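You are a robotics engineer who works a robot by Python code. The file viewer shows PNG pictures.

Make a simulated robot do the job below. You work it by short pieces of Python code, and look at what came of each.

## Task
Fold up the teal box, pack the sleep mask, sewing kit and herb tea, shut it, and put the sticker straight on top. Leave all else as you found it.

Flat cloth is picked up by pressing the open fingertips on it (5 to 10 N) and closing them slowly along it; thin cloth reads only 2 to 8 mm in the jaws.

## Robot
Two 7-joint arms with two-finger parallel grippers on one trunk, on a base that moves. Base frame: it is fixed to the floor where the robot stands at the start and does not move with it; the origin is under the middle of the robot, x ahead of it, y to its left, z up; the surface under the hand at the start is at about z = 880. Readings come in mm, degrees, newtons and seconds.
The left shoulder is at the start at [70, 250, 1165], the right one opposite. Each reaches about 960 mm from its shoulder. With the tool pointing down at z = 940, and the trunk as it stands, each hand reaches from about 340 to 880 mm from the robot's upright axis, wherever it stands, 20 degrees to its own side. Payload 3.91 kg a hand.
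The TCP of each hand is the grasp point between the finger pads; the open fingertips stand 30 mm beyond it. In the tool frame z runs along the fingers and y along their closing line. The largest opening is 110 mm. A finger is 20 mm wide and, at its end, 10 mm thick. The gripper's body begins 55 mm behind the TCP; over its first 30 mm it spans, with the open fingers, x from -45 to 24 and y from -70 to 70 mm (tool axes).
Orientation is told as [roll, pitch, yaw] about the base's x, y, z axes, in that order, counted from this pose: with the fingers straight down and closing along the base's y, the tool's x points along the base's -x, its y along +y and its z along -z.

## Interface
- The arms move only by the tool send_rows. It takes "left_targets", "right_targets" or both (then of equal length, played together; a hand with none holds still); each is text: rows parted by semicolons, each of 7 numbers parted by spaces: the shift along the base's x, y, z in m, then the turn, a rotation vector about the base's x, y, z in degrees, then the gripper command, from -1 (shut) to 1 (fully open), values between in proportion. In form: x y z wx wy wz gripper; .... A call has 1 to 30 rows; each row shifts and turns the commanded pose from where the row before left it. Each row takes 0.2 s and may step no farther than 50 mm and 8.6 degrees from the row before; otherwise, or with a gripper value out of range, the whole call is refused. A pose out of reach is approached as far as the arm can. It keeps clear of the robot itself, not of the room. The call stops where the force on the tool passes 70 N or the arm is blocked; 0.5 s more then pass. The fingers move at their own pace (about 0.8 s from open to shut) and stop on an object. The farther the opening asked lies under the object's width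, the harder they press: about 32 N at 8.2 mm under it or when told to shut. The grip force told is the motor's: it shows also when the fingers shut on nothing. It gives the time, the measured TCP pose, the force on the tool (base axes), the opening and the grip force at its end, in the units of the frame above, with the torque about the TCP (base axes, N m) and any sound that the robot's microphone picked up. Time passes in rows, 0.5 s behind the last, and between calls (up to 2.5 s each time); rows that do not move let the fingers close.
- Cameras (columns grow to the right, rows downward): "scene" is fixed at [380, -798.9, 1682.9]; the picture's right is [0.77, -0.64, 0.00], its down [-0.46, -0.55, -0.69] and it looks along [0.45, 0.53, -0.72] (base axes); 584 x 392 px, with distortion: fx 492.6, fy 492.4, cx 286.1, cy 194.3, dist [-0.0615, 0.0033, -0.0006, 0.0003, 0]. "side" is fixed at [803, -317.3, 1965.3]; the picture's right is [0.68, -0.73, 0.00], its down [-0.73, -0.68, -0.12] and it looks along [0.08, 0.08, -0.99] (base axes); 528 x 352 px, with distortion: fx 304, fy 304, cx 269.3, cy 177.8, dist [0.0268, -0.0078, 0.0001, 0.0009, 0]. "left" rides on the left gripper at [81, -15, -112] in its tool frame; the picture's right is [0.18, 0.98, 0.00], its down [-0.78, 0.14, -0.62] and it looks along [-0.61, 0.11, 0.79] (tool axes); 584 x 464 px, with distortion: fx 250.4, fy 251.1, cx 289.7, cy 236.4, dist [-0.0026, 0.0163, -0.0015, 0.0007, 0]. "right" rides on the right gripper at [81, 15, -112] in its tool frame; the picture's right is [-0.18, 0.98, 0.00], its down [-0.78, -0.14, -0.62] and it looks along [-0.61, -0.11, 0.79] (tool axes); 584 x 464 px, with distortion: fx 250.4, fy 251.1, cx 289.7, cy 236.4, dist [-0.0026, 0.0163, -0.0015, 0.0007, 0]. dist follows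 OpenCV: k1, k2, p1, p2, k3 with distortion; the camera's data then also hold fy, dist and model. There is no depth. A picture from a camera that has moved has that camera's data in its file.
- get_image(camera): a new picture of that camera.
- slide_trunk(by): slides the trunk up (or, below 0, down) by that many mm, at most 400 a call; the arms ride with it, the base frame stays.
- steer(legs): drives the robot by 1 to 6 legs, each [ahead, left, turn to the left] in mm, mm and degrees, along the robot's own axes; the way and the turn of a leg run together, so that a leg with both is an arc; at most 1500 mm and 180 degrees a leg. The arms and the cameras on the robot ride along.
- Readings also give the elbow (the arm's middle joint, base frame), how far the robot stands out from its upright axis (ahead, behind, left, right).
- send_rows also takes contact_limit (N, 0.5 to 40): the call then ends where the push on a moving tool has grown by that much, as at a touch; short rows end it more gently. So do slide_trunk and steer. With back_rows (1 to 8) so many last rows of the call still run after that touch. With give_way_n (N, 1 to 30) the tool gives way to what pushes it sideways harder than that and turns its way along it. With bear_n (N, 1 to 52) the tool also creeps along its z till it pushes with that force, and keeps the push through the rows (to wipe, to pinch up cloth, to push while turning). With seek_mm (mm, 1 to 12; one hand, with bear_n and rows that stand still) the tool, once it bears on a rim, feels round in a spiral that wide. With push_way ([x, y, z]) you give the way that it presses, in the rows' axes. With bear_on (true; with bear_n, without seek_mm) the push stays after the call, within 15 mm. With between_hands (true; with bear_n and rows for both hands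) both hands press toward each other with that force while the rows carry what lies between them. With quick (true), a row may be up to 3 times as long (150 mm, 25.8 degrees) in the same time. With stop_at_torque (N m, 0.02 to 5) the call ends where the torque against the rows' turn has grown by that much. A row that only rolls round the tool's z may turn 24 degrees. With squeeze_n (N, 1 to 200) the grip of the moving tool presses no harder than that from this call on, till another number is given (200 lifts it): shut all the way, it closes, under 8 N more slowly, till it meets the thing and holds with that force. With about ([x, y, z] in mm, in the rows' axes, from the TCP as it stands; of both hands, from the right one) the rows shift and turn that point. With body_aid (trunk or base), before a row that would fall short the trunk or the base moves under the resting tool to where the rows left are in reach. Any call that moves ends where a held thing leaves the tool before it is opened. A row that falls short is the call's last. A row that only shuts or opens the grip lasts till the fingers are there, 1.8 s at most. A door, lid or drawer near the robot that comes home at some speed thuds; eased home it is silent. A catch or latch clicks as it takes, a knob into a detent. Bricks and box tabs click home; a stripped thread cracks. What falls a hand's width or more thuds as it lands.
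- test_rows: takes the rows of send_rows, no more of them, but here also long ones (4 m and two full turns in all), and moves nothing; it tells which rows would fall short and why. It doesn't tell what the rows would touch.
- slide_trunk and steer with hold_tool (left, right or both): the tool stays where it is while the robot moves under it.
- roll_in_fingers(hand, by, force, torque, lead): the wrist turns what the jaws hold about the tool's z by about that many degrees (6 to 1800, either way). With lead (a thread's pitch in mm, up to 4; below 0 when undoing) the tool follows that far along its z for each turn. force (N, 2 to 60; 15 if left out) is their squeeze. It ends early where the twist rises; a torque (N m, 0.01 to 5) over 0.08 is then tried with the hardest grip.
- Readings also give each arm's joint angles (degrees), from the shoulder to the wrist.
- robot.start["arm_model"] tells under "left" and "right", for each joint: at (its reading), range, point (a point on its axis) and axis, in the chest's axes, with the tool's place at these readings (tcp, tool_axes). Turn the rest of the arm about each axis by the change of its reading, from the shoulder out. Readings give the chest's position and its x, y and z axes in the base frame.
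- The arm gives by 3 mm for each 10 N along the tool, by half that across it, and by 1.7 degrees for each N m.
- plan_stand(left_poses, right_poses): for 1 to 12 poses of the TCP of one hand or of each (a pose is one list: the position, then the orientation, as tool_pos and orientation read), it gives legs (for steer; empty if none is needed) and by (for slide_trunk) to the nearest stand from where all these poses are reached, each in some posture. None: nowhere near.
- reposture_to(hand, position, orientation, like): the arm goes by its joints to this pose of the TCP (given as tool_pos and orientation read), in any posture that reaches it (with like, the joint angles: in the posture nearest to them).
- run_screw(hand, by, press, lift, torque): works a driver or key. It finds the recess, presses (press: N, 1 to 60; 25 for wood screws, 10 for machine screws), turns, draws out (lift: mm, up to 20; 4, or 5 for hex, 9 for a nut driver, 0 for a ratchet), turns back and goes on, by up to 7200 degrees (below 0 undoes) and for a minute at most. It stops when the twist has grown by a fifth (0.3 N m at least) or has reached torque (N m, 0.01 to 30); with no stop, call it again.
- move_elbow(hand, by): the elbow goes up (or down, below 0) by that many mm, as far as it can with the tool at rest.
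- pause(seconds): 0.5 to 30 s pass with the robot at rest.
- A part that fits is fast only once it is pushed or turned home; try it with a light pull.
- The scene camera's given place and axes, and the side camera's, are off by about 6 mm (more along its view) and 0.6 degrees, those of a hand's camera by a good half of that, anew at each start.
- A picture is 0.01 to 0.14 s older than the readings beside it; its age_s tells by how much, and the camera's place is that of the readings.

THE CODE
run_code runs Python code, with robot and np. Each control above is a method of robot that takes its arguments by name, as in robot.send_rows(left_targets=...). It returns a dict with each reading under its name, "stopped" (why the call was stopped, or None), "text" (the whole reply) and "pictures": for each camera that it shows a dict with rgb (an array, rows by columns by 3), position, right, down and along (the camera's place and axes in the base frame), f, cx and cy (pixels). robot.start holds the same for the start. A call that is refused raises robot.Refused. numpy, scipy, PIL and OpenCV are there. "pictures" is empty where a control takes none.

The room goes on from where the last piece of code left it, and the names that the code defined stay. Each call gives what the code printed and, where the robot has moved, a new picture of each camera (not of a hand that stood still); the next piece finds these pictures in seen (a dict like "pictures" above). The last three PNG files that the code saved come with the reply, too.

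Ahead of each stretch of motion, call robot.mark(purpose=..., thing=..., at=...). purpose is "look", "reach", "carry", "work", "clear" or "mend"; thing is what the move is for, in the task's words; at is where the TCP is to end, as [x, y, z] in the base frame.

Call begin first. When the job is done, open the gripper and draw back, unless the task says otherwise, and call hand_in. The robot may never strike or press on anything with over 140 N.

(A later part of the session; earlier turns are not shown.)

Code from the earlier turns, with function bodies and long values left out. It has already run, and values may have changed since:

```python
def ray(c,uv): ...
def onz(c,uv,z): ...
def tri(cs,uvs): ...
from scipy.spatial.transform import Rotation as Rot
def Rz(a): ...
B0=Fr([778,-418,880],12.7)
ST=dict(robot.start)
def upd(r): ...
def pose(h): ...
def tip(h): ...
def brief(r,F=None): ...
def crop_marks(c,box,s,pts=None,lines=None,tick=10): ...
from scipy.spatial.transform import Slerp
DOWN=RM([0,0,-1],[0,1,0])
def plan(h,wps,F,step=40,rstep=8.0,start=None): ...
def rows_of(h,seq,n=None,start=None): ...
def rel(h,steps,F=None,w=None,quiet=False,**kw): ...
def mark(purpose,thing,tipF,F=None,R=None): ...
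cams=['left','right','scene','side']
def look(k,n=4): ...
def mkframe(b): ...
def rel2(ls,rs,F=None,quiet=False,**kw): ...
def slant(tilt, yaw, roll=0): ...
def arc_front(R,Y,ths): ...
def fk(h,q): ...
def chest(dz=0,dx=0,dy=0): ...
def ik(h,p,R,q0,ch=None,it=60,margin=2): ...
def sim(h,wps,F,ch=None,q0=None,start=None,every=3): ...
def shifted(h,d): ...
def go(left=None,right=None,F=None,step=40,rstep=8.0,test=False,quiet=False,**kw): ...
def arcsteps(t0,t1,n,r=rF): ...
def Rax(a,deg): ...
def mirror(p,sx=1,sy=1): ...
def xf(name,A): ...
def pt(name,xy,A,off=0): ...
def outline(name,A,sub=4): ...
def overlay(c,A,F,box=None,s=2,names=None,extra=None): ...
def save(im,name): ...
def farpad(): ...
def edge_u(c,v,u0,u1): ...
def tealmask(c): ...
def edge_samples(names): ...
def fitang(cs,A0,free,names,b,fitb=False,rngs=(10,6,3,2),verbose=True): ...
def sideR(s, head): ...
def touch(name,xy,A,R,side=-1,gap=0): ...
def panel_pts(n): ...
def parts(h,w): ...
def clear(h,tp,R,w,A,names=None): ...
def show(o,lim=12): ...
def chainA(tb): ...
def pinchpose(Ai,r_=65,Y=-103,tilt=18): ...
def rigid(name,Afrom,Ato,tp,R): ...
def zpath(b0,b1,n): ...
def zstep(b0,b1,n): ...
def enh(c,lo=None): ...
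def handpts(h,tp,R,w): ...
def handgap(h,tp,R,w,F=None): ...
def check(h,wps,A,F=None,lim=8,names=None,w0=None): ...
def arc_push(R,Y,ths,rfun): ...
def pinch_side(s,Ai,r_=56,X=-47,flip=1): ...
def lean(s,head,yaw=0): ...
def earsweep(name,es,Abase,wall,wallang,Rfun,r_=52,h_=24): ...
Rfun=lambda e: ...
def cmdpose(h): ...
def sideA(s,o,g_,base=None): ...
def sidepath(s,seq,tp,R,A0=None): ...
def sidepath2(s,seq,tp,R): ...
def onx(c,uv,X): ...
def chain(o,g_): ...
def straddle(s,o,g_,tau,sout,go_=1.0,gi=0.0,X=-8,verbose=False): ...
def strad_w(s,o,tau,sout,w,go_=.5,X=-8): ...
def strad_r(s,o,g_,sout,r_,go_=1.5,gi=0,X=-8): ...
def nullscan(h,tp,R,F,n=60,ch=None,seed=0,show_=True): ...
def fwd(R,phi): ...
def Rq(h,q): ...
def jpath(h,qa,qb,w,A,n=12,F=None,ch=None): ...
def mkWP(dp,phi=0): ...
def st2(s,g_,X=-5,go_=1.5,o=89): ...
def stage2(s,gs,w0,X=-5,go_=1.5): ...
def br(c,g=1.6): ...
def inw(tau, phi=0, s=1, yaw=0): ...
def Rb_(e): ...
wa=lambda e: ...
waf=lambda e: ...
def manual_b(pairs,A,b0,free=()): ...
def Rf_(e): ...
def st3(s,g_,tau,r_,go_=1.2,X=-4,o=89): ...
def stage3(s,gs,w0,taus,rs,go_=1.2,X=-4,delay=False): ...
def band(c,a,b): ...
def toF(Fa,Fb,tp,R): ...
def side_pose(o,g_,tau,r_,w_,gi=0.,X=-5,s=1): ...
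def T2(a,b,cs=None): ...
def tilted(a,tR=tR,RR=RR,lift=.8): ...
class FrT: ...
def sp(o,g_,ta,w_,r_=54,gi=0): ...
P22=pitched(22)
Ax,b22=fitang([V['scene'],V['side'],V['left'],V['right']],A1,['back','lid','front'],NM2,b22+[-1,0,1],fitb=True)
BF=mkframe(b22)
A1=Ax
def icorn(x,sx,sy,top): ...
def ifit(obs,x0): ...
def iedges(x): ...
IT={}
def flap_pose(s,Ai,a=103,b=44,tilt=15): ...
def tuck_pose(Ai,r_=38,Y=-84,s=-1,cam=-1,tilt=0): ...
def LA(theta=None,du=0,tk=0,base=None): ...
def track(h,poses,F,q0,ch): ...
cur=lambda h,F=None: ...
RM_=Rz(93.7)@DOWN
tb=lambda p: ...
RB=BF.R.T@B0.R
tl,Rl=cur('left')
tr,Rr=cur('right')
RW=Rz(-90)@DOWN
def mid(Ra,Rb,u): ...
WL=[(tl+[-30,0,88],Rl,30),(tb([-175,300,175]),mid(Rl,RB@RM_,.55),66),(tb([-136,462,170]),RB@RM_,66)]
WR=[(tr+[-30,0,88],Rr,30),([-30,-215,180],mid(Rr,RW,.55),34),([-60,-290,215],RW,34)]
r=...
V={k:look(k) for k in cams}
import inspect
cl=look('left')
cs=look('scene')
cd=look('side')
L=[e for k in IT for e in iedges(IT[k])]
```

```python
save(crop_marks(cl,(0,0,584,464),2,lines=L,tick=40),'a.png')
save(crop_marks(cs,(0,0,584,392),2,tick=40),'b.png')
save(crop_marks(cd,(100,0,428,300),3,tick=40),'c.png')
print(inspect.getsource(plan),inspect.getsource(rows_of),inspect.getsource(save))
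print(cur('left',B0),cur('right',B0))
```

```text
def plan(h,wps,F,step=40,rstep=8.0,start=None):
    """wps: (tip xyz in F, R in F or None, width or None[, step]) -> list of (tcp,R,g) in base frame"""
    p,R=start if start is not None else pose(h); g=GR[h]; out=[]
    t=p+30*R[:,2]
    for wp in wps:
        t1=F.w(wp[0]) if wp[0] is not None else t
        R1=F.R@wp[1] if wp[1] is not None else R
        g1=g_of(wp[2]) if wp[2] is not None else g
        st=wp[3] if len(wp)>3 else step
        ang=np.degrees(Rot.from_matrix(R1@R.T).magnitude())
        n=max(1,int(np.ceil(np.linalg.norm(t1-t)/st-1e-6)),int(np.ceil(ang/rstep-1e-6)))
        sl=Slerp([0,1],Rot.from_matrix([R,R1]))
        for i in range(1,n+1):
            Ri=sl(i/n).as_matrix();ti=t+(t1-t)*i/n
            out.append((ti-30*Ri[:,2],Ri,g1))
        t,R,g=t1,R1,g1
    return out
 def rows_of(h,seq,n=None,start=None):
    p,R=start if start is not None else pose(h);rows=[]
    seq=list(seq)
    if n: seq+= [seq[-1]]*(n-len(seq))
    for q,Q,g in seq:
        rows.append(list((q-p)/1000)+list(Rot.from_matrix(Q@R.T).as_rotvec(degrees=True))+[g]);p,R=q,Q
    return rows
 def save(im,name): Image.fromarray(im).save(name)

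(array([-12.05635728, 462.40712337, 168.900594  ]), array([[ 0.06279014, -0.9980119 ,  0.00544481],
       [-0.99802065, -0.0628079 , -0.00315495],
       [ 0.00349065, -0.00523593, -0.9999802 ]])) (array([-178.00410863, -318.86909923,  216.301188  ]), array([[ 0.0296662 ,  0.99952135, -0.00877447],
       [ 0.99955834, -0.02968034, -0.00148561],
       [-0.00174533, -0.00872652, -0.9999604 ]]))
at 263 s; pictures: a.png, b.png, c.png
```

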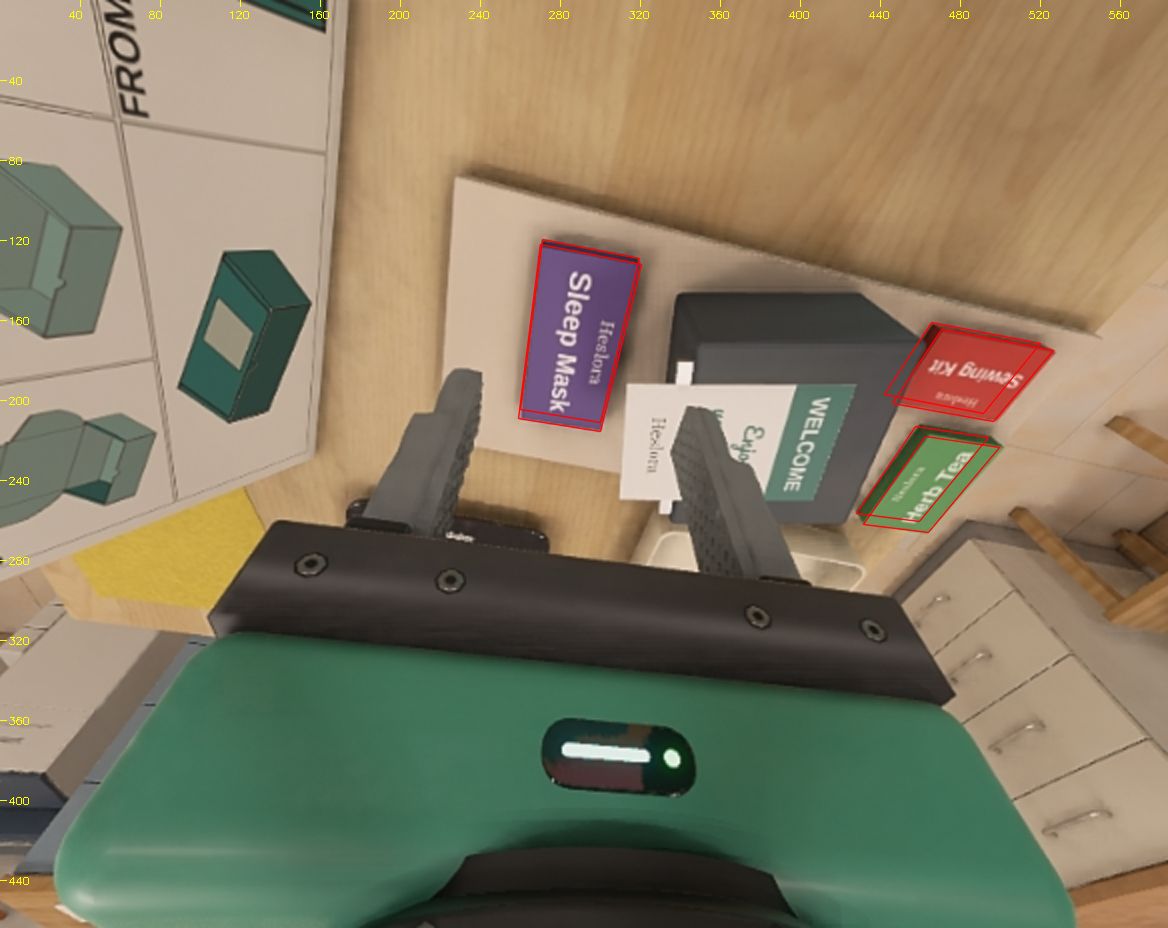

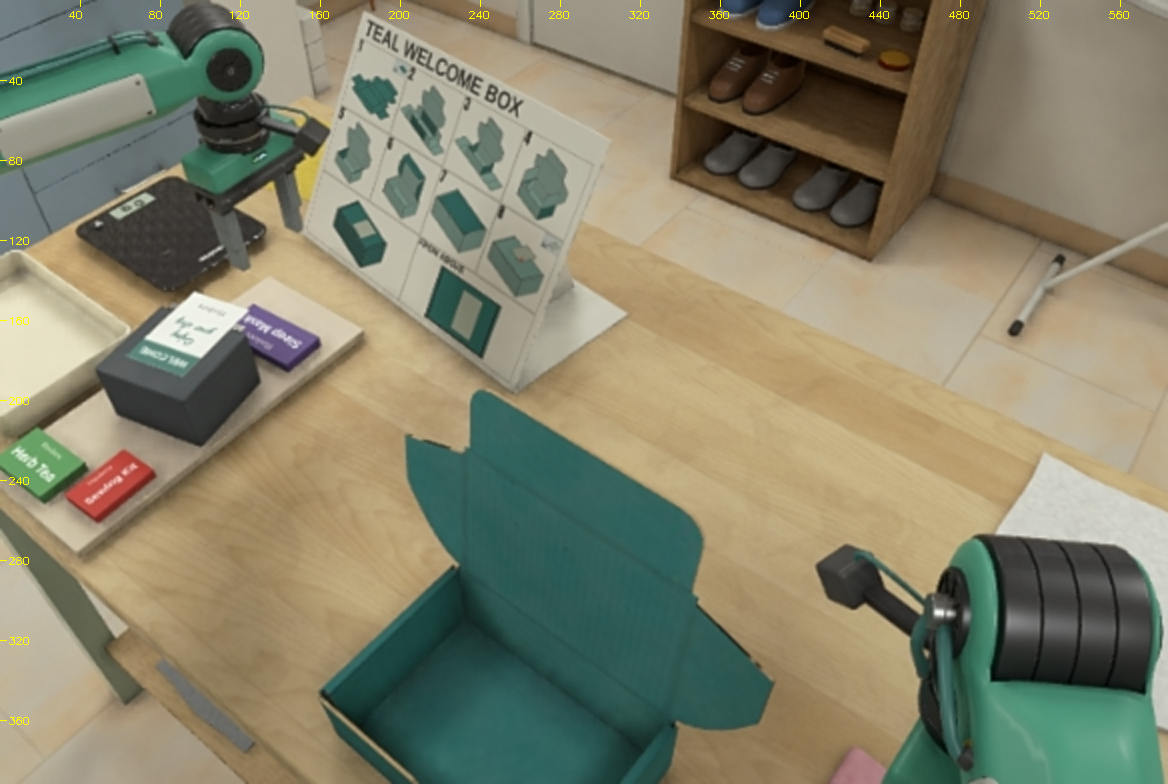

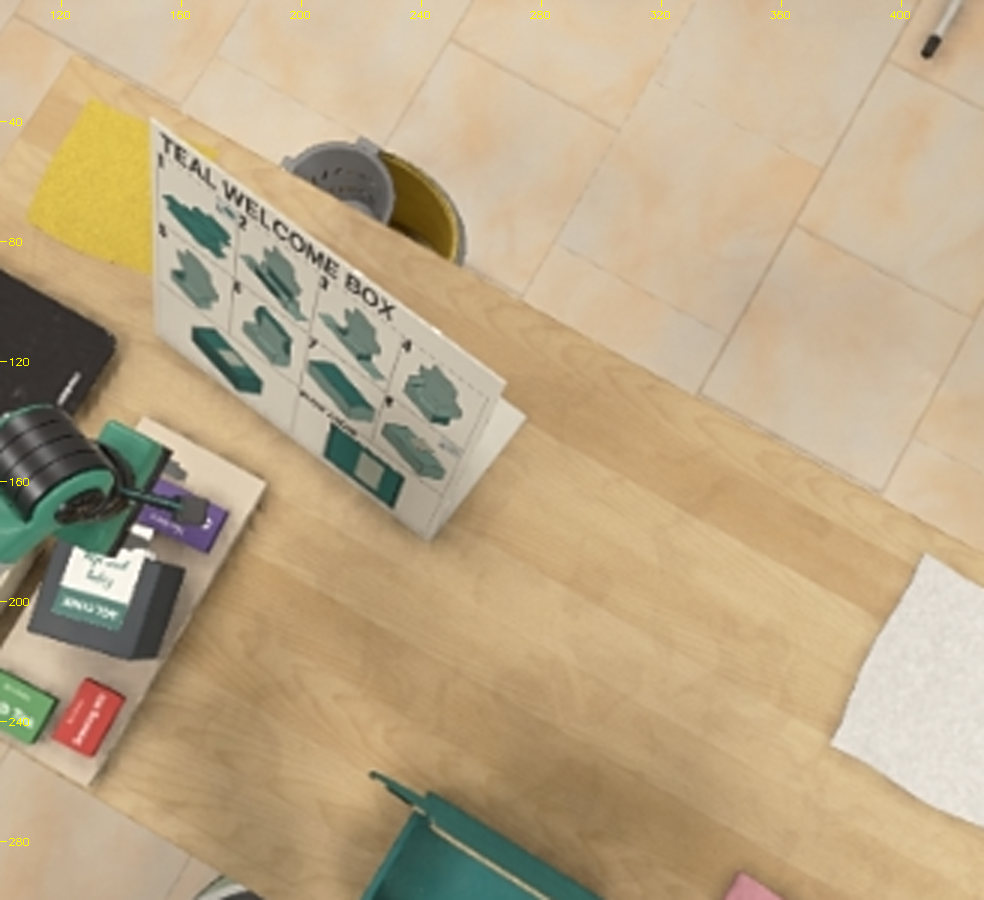

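```python
print('disp base corner',B0.l(onz(cl,(338,147),892.5)) if True else '', 'top',B0.l(onz(cl,(348,172),965)))
mark('reach','sleep mask',[-14,462,15],B0,RM_)
r=go(left=[([-13,462,100],RM_,67),([-14,462,35],RM_,67,25),([-14,462,15.5],RM_,67,10)])
```

```text
disp base corner [[-70.48068691 460.15031122  12.5       ]] top [[-69.69387411 460.18037404  85.        ]]
t 265.3 stopped: stopped in row 7 (left hand): the force on the tool passed its limit at 72 N (the readings are from after the stop); the commanded pose is now the measured one
  left tip [-11.  462.8  49.8] z-axis [-0.08  0.01 -1.  ] y-axis [-0.99 -0.06  0.08] F [ 0.5 -0.2 -0.4] w 66.9 gf 0.0 q [72, 30, -76, 45, 76, -87, 107] elb [-360.  530.  325.]
  right tip [-172.1 -318.7  211.3] z-axis [-0.01 -0.   -1.  ] y-axis [ 1.   -0.03 -0.01] F [ 0.1 -0.2 -0.2] w 34.6 gf 0.2 q [65, 58, -54, 95, -102, 106, -58] elb [-498. -482.  343.]
  | left joints allow a turn about the tool's z of: [280.0, -60.0]
  | robot x, y, heading: [2.8, -495.3, 12.4]
  | stops so far: 3, the hardest at 73 N
  | stopped in row 7 (left hand): the force on the tool passed its limit at 72 N (the readings are from after the stop); the commanded pose is now the measured one
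at 265 s; hardest force stop 72 N; pictures: scene, right, left, side
```

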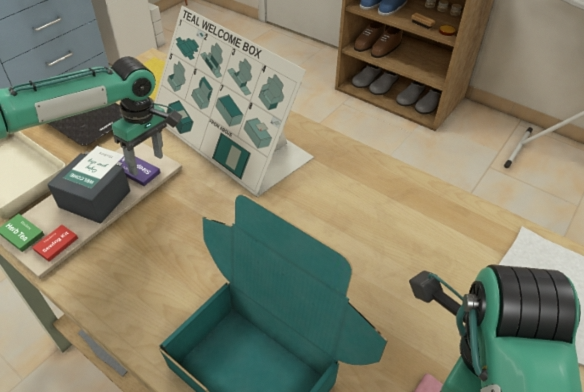

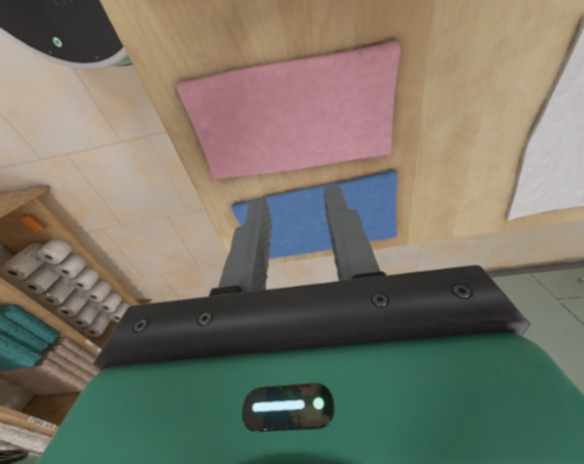

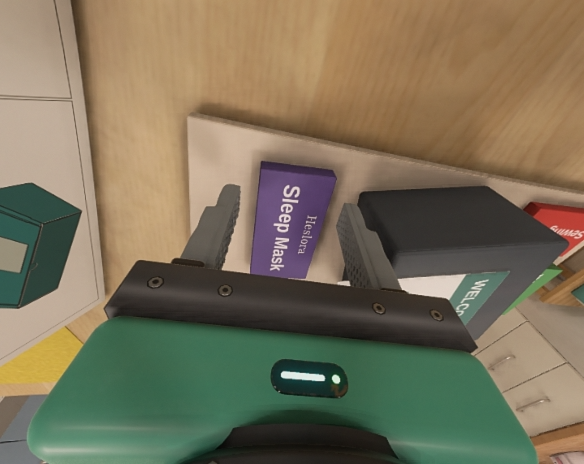

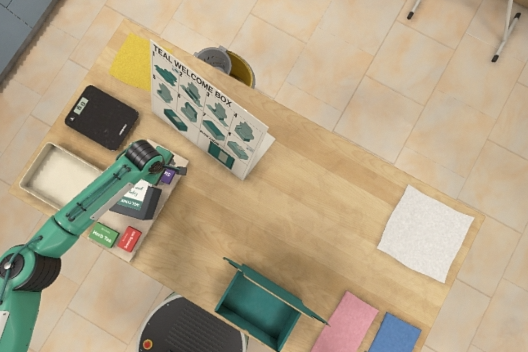

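```python
cl0,cs0,cd0=cl,cs,cd
cl=look('left');cs=look('scene');cd=look('side')
save(crop_marks(cl,(150,120,584,360),3,lines=iedges(IT['mask']),tick=20),'a.png')
a=crop_marks(cs0,(20,80,200,260),4,tick=20);b=crop_marks(cs,(20,80,200,260),4,tick=20)
save(np.hstack([a,b]),'b.png')
a=crop_marks(cd0,(80,130,200,260),5,tick=20);b=crop_marks(cd,(80,130,200,260),5,tick=20)
save(np.hstack([a,b]),'c.png')
print(r['text'])
```

```text
t: 265.3
left_tool_pos: [668.0, 31.3, 959.7]
left_orientation: [4.7, -0.8, 106.0]
left_wrist_force: [0.5, -0.1, -0.4]
left_moment: [0.06, 0.04, 0.02]
left_width: 66.9
left_grip_force: 0.0
left_joint angles: [72.4, 30.4, -75.9, 44.6, 76.3, -87.0, 107.1]
left_elbow: [310.6, 19.6, 1205.1]
right_tool_pos: [680.6, -766.5, 1121.3]
right_orientation: [-0.8, -0.2, -79.1]
right_wrist_force: [0.1, -0.2, -0.2]
right_moment: [-0.02, -0.01, 0.0]
right_width: 34.6
right_grip_force: 0.2
right_joint angles: [64.8, 57.6, -53.7, 94.8, -102.3, 105.5, -57.5]
right_elbow: [398.2, -997.5, 1222.8]
left joints allow a turn about the tool's z of: [280.0, -60.0]
trunk travel left (down, up): [-747.0, 193.0]
robot x, y, heading: [2.8, -495.3, 12.4]
stands out: [829.0, 290.0, 510.0, 662.0]
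chest position: [10.9, -492.7, 1309.5]
chest axes: [[0.9772, 0.2123, -0.0075], [-0.2123, 0.9772, 0.0001], [0.0073, 0.0015, 1.0]]
stops so far: 3, the hardest at 73 N
stopped in row 7 (left hand): the force on the tool passed its limit at 72 N (the readings are from after the stop); the commanded pose is now the measured one
at 265 s; pictures: a.png, b.png, c.png
```

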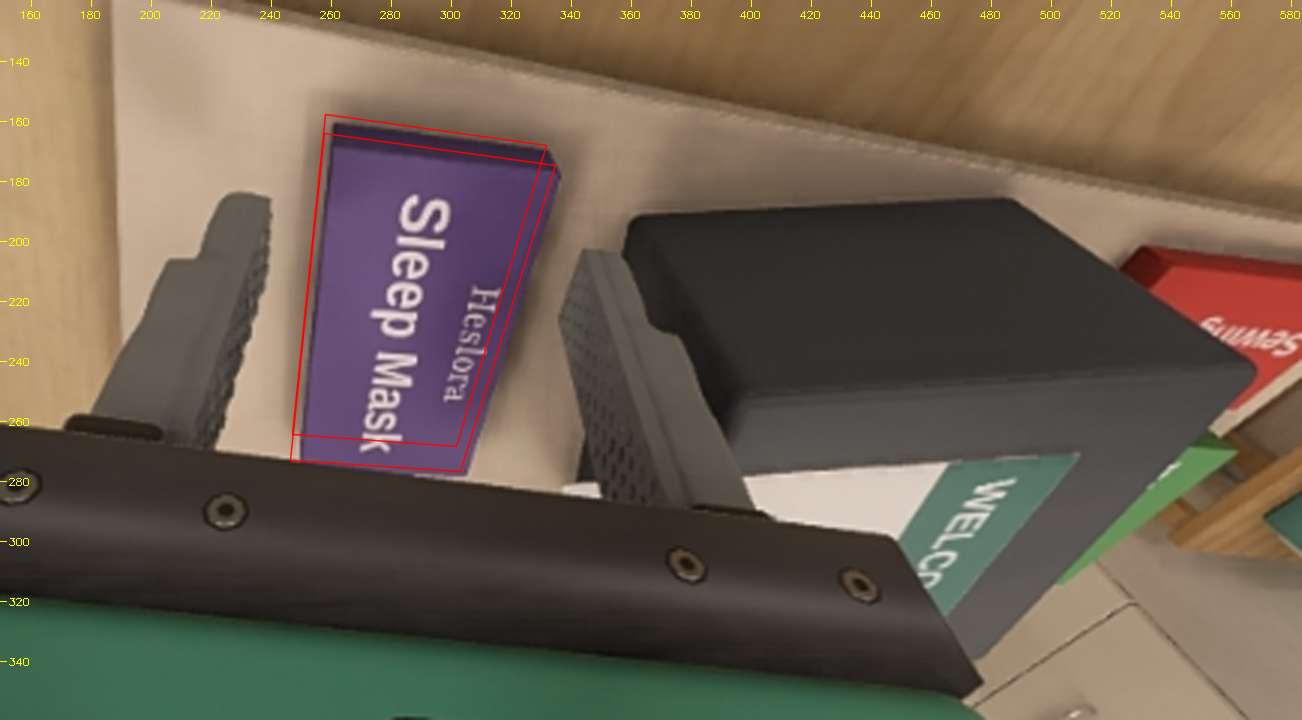

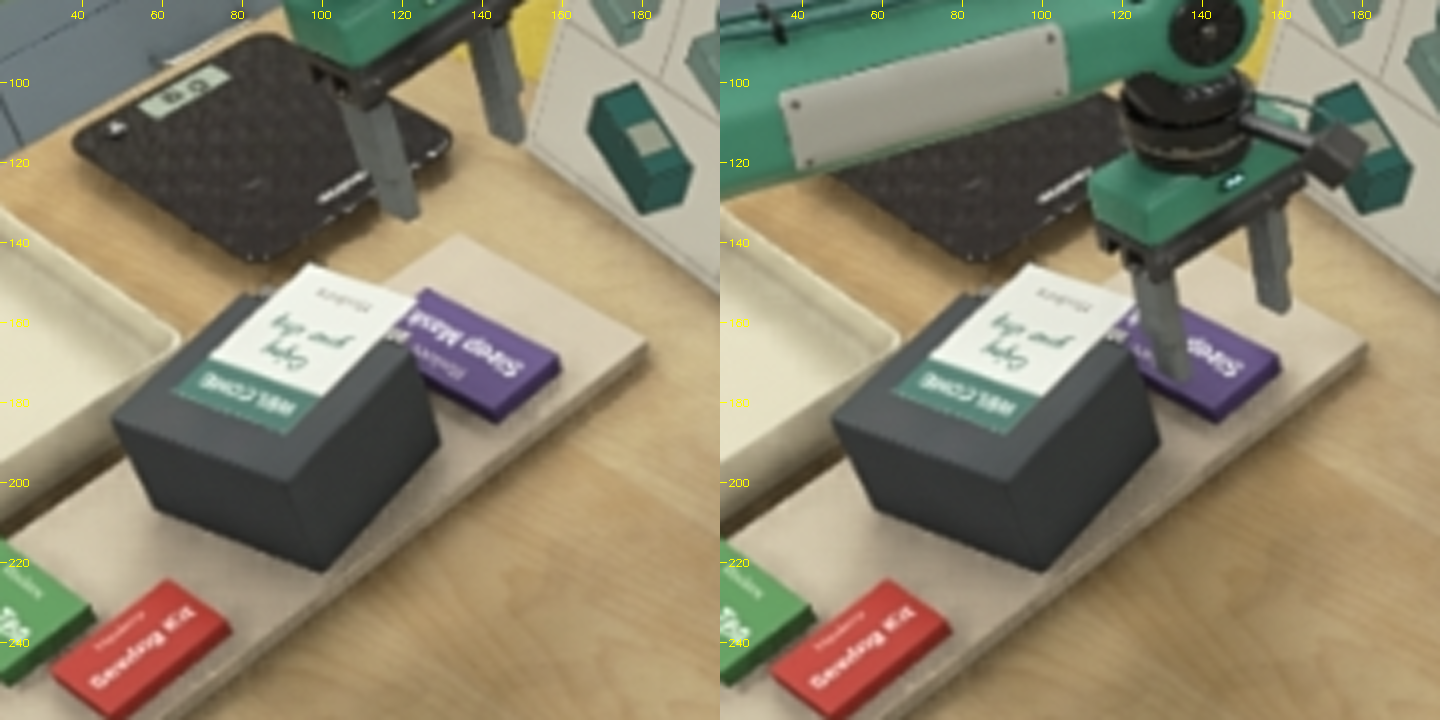

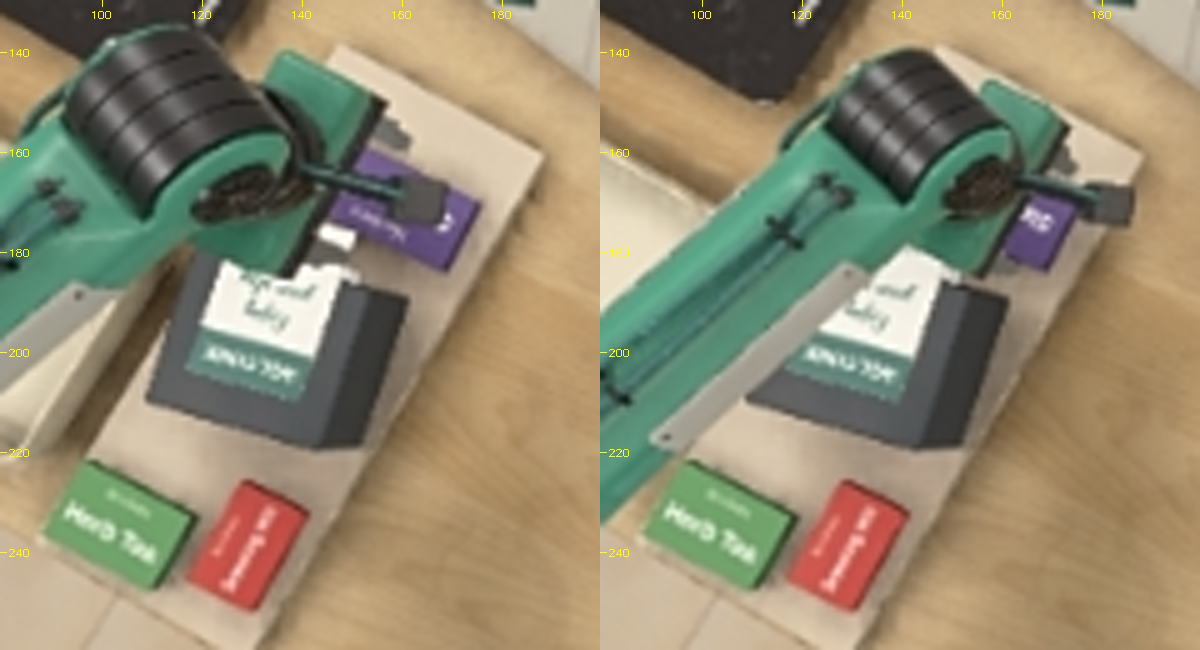

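```python
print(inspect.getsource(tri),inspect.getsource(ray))
def T2(u0,u1,nm):
    p=tri([(cl0,u0),(cl,u1)]) 
    print(nm,p if not isinstance(p,np.ndarray) else B0.l(p).round(1))
save(crop_marks(cl0,(240,110,470,270),5,tick=10),'a.png')
save(crop_marks(cl,(320,170,440,310),7,tick=10),'b.png')
p,R=pose('left')
for nm,uv in dict(far_tip_out=(223,186),far_tip_in=(240,186),far_step0=(216,205),far_step1=(205,207),far_base=(181,257),far_base_in=(211,268),near_tip_in=(345,202),near_tip_out=(357,204),near_step0=(366,228),near_step1=(377,232),near_base=(401,289)).items():
    d=ray(cl,uv);d=np.ravel(d[1] if isinstance(d,tuple) else d)
    o=R.T@(np.array(cl['position'])-p);dd=R.T@d
    print(nm,(o+dd*(10-o[0])/dd[0]).round(1))
```

```text
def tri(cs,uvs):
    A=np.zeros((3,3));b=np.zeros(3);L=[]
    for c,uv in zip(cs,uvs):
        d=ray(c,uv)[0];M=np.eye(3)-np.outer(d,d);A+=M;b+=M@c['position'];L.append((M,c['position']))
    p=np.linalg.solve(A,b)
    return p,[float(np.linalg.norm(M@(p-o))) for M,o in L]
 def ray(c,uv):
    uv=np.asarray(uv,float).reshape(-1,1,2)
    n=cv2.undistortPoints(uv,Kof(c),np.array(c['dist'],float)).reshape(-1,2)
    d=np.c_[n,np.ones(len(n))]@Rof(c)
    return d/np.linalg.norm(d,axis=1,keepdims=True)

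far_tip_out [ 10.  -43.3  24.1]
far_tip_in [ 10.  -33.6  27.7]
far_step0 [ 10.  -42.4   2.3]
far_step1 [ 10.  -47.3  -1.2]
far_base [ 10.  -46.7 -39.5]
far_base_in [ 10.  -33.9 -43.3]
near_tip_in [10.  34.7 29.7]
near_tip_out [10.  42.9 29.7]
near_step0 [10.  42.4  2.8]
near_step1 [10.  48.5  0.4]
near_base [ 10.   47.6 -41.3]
at 265 s; pictures: a.png, b.png
```

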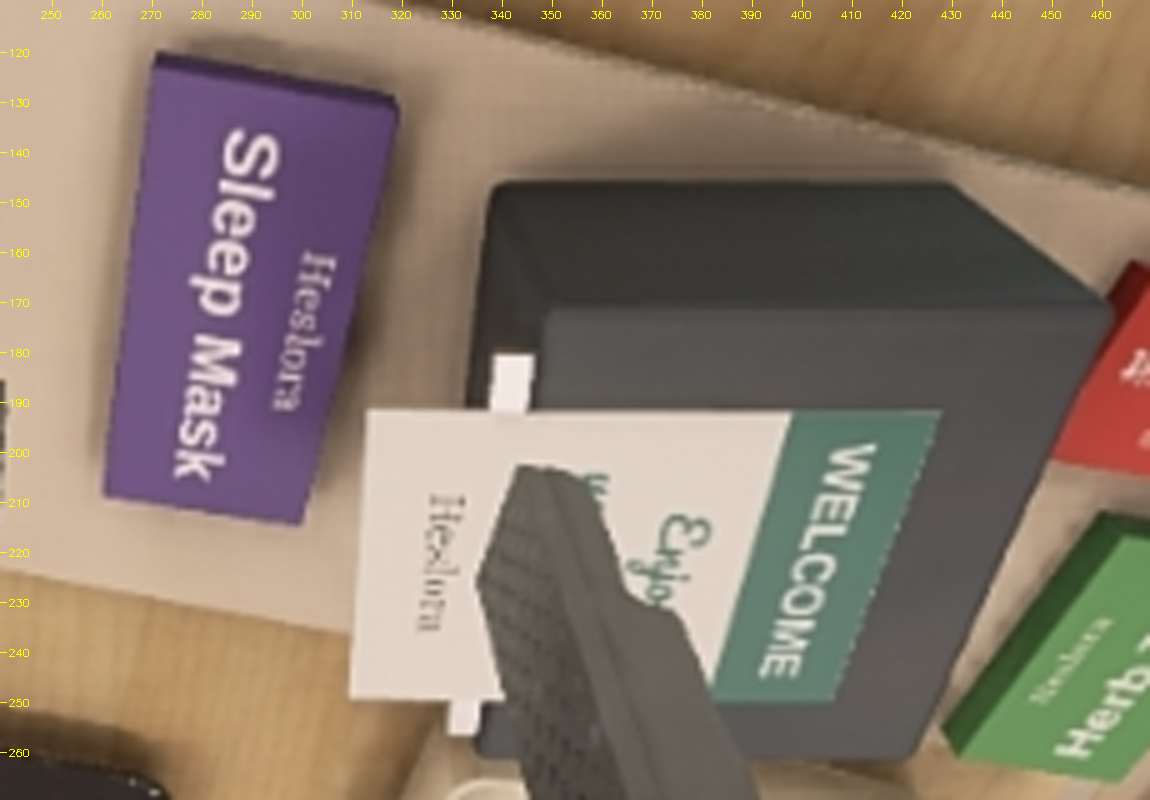

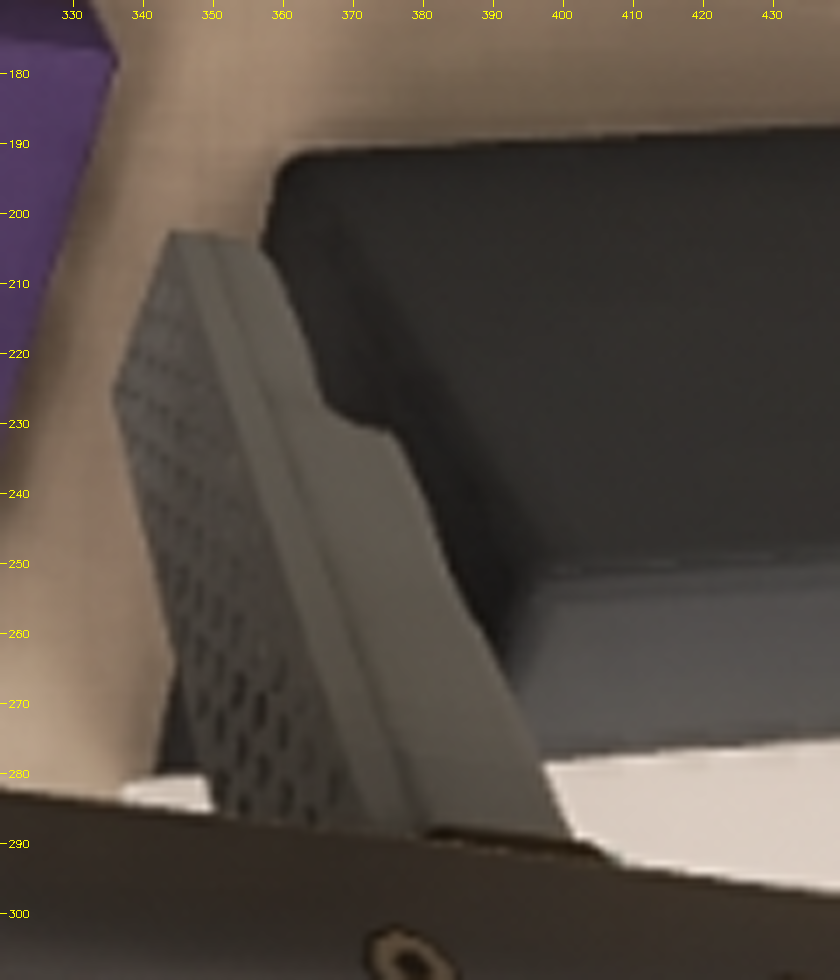

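```python
def T2(nm,*obs):
    p,e=tri([o[0] for o in obs],[o[1] for o in obs]);print(nm,B0.l(p).round(1),np.round(e,1));return B0.l(p)
def S(u,v): return (20+(u+.5)/4-.5,80+(v+.5)/4-.5)
T2('disp top FR',(cl0,(349,171.5)),(cl,(396,252)))
T2('disp base FR',(cl0,(338,146)),(cl,(359,191)))
T2('disp top NR',(cl0,(463,171)),(cl,(569,243)))
T2('disp base NR',(cl0,(429,146)),(cl,(487,185.5)))
T2('stk NR',(cl0,(427.5,191.5)),(cl,(509.5,271)))
T2('stk green/white R',(cl0,(398,191.7)),(cl,(465.5,274)))
T2('stk FR',(cl0,(312.7,191.3)),(cl,(337.5,282)))
T2('mask top FR',(cl0,(270.5,123)),(cl,(260.5,168.5)))
T2('mask bot FR',(cl0,(271.3,120)),(cl,(261,160.5)))
T2('mask top NR',(cl0,(319.5,131.5)),(cl,(336.5,177.5)))
T2('mask top NL',(cl0,(300,214.5)),(cl,(306,278)))
for z in(82,86,90): print('bar',z,B0.l(onz(cl0,[(338,180.2),(346.5,180.2),(329.5,256.5),(335.5,256.5)],880+z)).round(1).tolist())
T2('disp top NR s',(cl0,(463,171)),(cs,S(287,481)))
T2('stk NR s',(cl0,(427.5,191.5)),(cs,S(289,432)))
T2('stk FL s',(cl0,(309.5,249)),(cs,S(310,263)))
T2('stk FR s',(cl0,(312.7,191.3)),(cs0,S(422,302)))
T2('mask top FR s',(cl0,(270.5,123)),(cs0,S(558,356)))
T2('mask top FR s',(cl,(260.5,168.5)),(cs0,S(558,356)))
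q,Q=cur('left',B0)
for nm,v in dict(step=(-10,48,0),step2=(10,48,0),base=(-10,48,-55),tipc=(-10,43,30)).items(): print(nm,(q+Q@(np.array(v)-[0,0,30])).round(1))
```

```text
disp top FR [-69.1 457.2  89.9] [0.6 0.6]
disp base FR [-68.5 457.2  19. ] [0.1 0.1]
disp top NR [-172.1  432.3   88.9] [0.4 0.4]
disp base NR [-169.4  431.4   20.6] [0.2 0.2]
stk NR [-150.1  457.5   92.1] [0. 0.]
stk green/white R [-122.3  464.5   92.4] [0. 0.]
stk FR [-41.6 483.5  93.8] [0.7 0.7]
mask top FR [ 12.  448.1  33.3] [0.4 0.4]
mask bot FR [ 12.  448.2  20.2] [0.5 0.5]
mask top NR [-40.  443.3  34.9] [0.3 0.3]
mask top NL [-49.  550.4  31.9] [0.9 0.9]
bar 82 [[-64.3, 471.7, 82.0], [-72.5, 469.7, 82.0], [-90.6, 570.7, 82.0], [-97.9, 568.8, 82.0]]
bar 86 [[-63.1, 470.1, 86.0], [-71.2, 468.1, 86.0], [-89.0, 567.3, 86.0], [-96.1, 565.5, 86.0]]
bar 90 [[-61.9, 468.5, 90.0], [-69.8, 466.5, 90.0], [-87.3, 564.0, 90.0], [-94.3, 562.2, 90.0]]
disp top NR s [-172.9  431.9   87.5] [0.4 0.4]
stk NR s [-151.4  457.8   89.6] [0.6 0.6]
stk FL s [-60.4 558.2  90. ] [0.3 0.3]
stk FR s [-41.7 486.   86.8] [1.4 1.4]
mask top FR s [ 12.9 450.   25.2] [0.4 0.4]
mask top FR s [ 12.  449.9  26.5] [1.3 1.3]
step [-56.9 469.7  83.8]
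step2 [-55.7 449.7  83.5]
base [-52.3 469.2 138.6]
tipc [-54.4 470.2  53.5]
at 265 s; pictures: none, as the robot has not moved
```

```python
mark('reach','sleep mask',[-13,457,16],B0,RM_)
r=go(left=[([-12,457,42],mid(cur('left',B0)[1],RM_,.4),66,10),([-13,457,30],RM_,66,6),([-13,457,15.5],RM_,66,5)],contact_limit=5)
```

```text
t 266.1 stopped: stopped in row 1 (left hand): the force on the tool changed by as much as was asked; the commanded pose now lies on the row's line, as far along as the tool got
  left tip [-14.8 464.6  54.7] z-axis [-0.06  0.01 -1.  ] y-axis [-1.   -0.06  0.06] F [0.1 0.2 0.1] w 65.9 gf 0.0 q [72, 31, -76, 46, 76, -86, 108] elb [-366.  535.  328.]
  right tip [-179.3 -318.1  216.5] z-axis [-0.01  0.   -1.  ] y-axis [ 1.   -0.03 -0.01] F [-0.6 -0.6 -0.5] w 34.6 gf 0.1 q [65, 58, -54, 95, -102, 106, -57] elb [-502. -485.  344.]
  | left joints allow a turn about the tool's z of: [280.0, -60.0]
  | robot x, y, heading: [2.3, -495.3, 12.4]
  | stops so far: 3, the hardest at 73 N
  | stopped in row 1 (left hand): the force on the tool changed by as much as was asked; the commanded pose now lies on the row's line, as far along as the tool got
at 266 s; pictures: scene, right, left, side
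```

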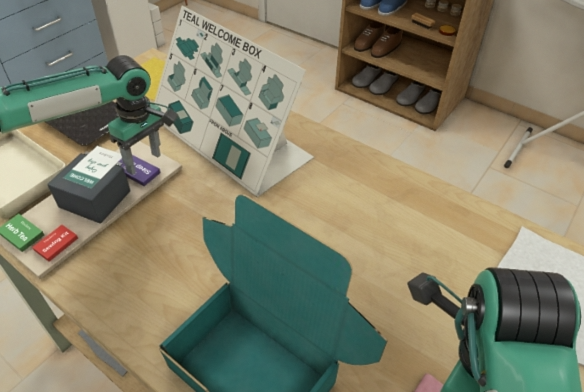

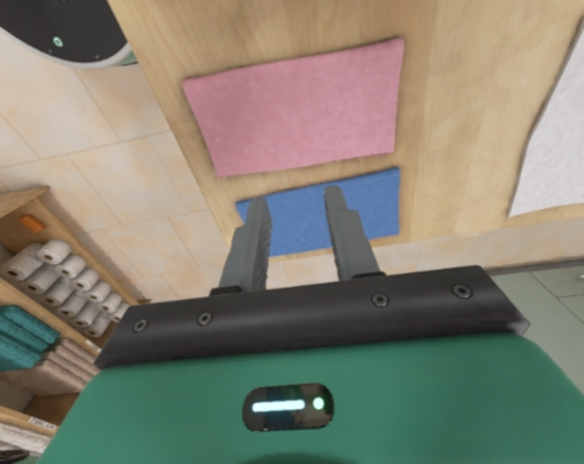

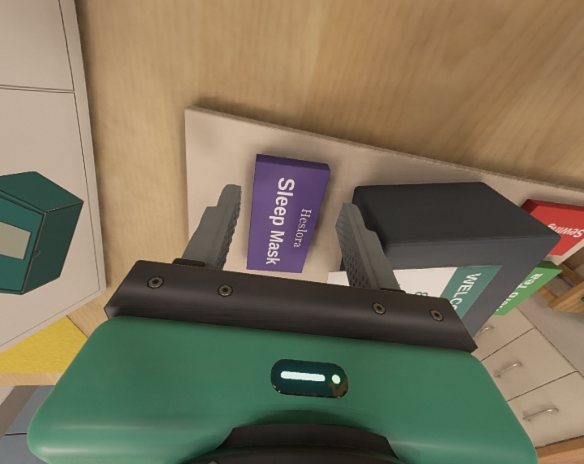

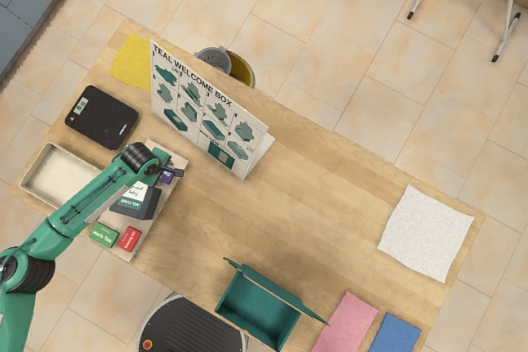

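```python
r=go(left=[([-11,457,56],mid(cur('left',B0)[1],RM_,.3),66,10),([-12,456,42],mid(cur('left',B0)[1],RM_,.7),66,7),([-13,457,30],RM_,66,6),([-13,457,15.5],RM_,66,5)],contact_limit=5)
```

```text
t 268.6 stopped: None
  left tip [-10.9 456.8  15.9] z-axis [-0.01 -0.   -1.  ] y-axis [-1.   -0.07  0.01] F [-0.8  0.6  1. ] w 65.7 gf 0.1 q [68, 31, -75, 47, 74, -80, 109] elb [-372.  533.  308.]
  right tip [-177.9 -318.3  215.5] z-axis [-0.01  0.   -1.  ] y-axis [ 1.   -0.03 -0.01] F [0.1 0.3 0.1] w 34.6 gf 0.0 q [65, 58, -54, 95, -102, 106, -57] elb [-502. -485.  344.]
  | left joints allow a turn about the tool's z of: [280.0, -60.0]
  | robot x, y, heading: [2.3, -495.3, 12.4]
  | stops so far: 3, the hardest at 73 N
at 269 s; pictures: scene, left, side
```

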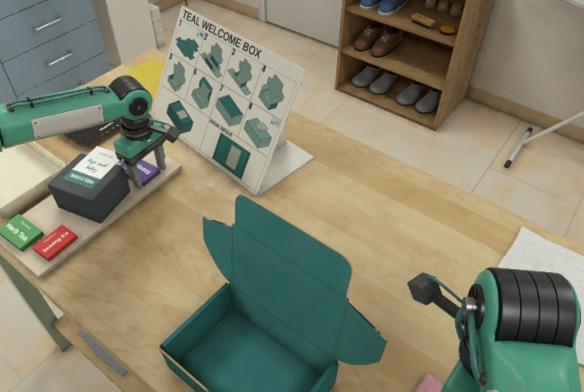

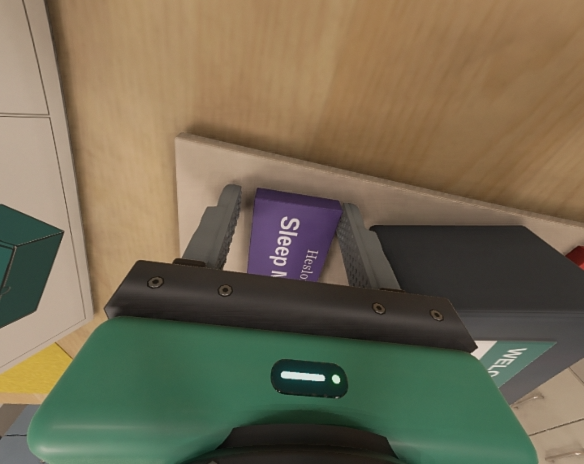

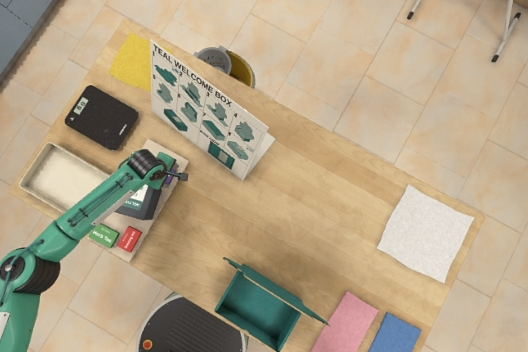

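```python
r=rel('left',[(0,0,0)],w=0,squeeze_n=18)
print(ST['left_width'])
if 45<ST['left_width']<60:
    mark('carry','sleep mask',[-44,-58,5.3],BF,DOWN)
    r=go(left=[([-8,455,28],RM_,None,12),([2,435,65],RM_,None,25)])
```

```text
t 269.9 stopped: None
  left tip [-10.9 456.3  16. ] z-axis [-0. -0. -1.] y-axis [-1.   -0.07  0.01] F [-0.2  1.   2.5] w 53.6 gf 18.2 q [68, 31, -74, 47, 74, -80, 109] elb [-369.  533.  306.]
  right tip [-177.9 -318.4  215.4] z-axis [-0.01  0.   -1.  ] y-axis [ 1.   -0.03 -0.01] F [-0.6  0.4 -0.4] w 34.6 gf 0.0 q [65, 58, -54, 95, -102, 106, -58] elb [-502. -485.  344.]
  | left joints allow a turn about the tool's z of: [280.0, -60.0]
  | robot x, y, heading: [2.3, -495.3, 12.4]
  | stops so far: 3, the hardest at 73 N
53.6
t 271.7 stopped: None
  left tip [  0.7 437.1  62.1] z-axis [ 0.  0. -1.] y-axis [-1.   -0.06 -0.  ] F [-0.1 -0.9 -0.3] w 53.6 gf 18.3 q [72, 30, -74, 48, 73, -84, 111] elb [-363.  525.  324.]
  right tip [-177.7 -318.8  215. ] z-axis [-0.01  0.   -1.  ] y-axis [ 1.   -0.03 -0.01] F [ 0.  -0.7  0.5] w 34.6 gf 0.1 q [65, 58, -54, 95, -102, 106, -58] elb [-502. -485.  344.]
  | left joints allow a turn about the tool's z of: [280.0, -60.0]
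  | robot x, y, heading: [2.3, -495.3, 12.4]
  | stops so far: 3, the hardest at 73 N
at 272 s; pictures: scene, left, side
```

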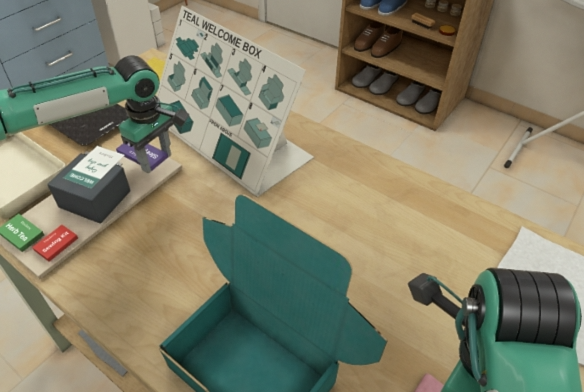

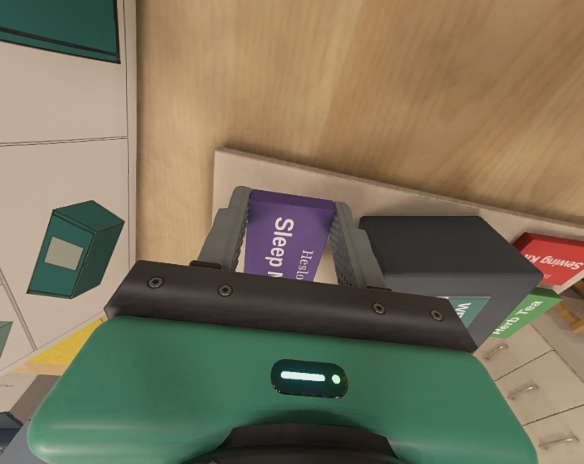

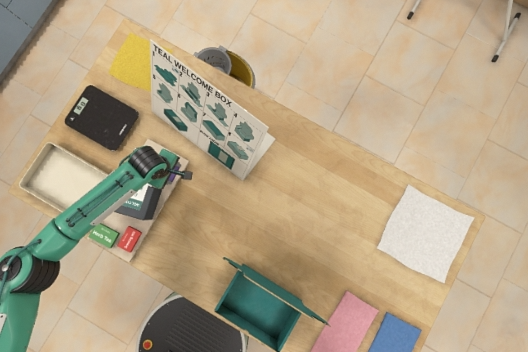

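```python
Y_=lambda a:Rz(a)@DOWN
toB0=lambda p:B0.l(BF.w(p))
path=[([-15,385,115],Y_(85),None),([-150,300,135],Y_(55),None),([-270,190,130],Y_(20),None),([-292,60,122],Y_(2),None),(toB0([-50,-48,108]),Y_(b22[2]),None),(toB0([-45,-56,92]),Y_(b22[2]),None,20)]
ok=go(left=path,test=True)
track('left',[cur('left',B0)]+[(np.array(p[0],float),p[1]) for p in path]+[(toB0([-44,-56,5]),Y_(-1.7))],B0,ST['left_joint angles'],chest())
if ok: r=go(left=path)
```

```text
21 rows: every row is in reach
  [  1. 437.  62.] [ 0.  0. -1.] [ 72  29 -74  47  73 -84 110] err 0 elb [-357.  523.  324.]
  [-15. 385. 115.] [ 0.  0. -1.] [ 75  30 -74  58  74 -90 111] err 0 elb [-356.  530.  341.]
  [-150.  300.  135.] [ 0.  0. -1.] [ 72  39 -75  93  76 -94 108] err 0 elb [-390.  581.  335.]
  [-270.  190.  130.] [ 0.  0. -1.] [ 71  33 -80 112  75 -95  97] err 0 elb [-371.  545.  321.]
  [-292.   60.  122.] [ 0.  0. -1.] [ 72  15 -84 104  73 -95  90] err 0 elb [-327.  428.  312.]
  [-281.  -77.  108.] [ 0.  0. -1.] [ 73  -5 -86  82  72 -93  85] err 0 elb [-323.  291.  313.]
  [-276.  -85.   92.] [ 0.  0. -1.] [ 72  -6 -87  79  71 -92  83] err 0 elb [-326.  282.  307.]
  [-275.  -85.    5.] [ 0.  0. -1.] [ 66  -7 -92  73  66 -85  81] err 0 elb [-343.  277.  267.]
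t 276.4 stopped: None
  left tip [-276.5  -86.4   93. ] z-axis [-0.01 -0.01 -1.  ] y-axis [ 0.02  1.   -0.01] F [ 0.1 -0.5  0.9] w 53.6 gf 17.4 q [72, -5, -87, 81, 72, -91, 84] elb [-327.  286.  311.]
  right tip [-177.5 -318.5  215. ] z-axis [-0.01  0.   -1.  ] y-axis [ 1.   -0.03 -0.01] F [0.1 0.1 0.4] w 34.6 gf 0.1 q [65, 58, -54, 95, -102, 106, -57] elb [-495. -485.  345.]
  | left joints allow a turn about the tool's z of: [250.0, -100.0]
  | robot x, y, heading: [2.3, -495.3, 12.4]
  | stops so far: 3, the hardest at 73 N
at 276 s; pictures: scene, left, side
```

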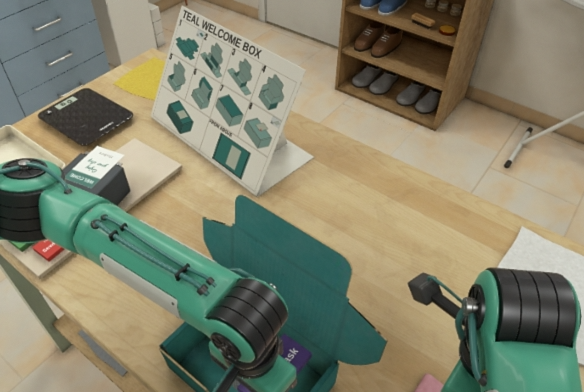

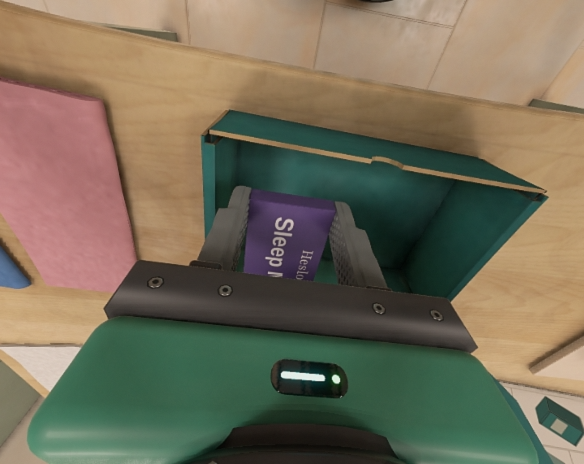

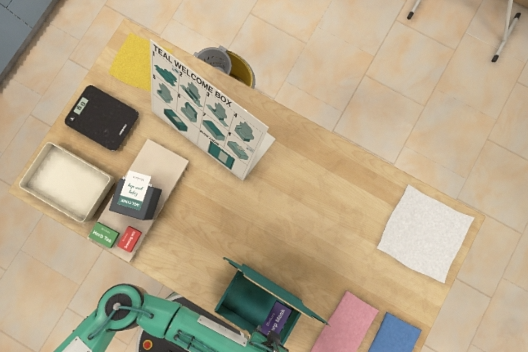

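```python
cl=look('left');cd=look('side');cs=look('scene')
save(overlay(cl,A1,BF,(170,80,584,330),3,names=['front','owR','stR','iwR','owL','stL','iwL','back']),'a.png')
q,Q=cur('left')
mk=[BF.w([q+Q@np.array([a,b,c]) for a,b in[(9,27),(9,-27),(-103,-27),(-103,27),(9,27)]]) for c in(-10,)]
save(crop_marks(cd,(200,240,350,352),6,lines=mk+[BF.w(outline(n,A1)) for n in['front','stR','stL','back']]),'b.png')
print(q)
```

```text
[-45.61741325 -57.74454188  93.00082246]
at 276 s; pictures: a.png, b.png
```

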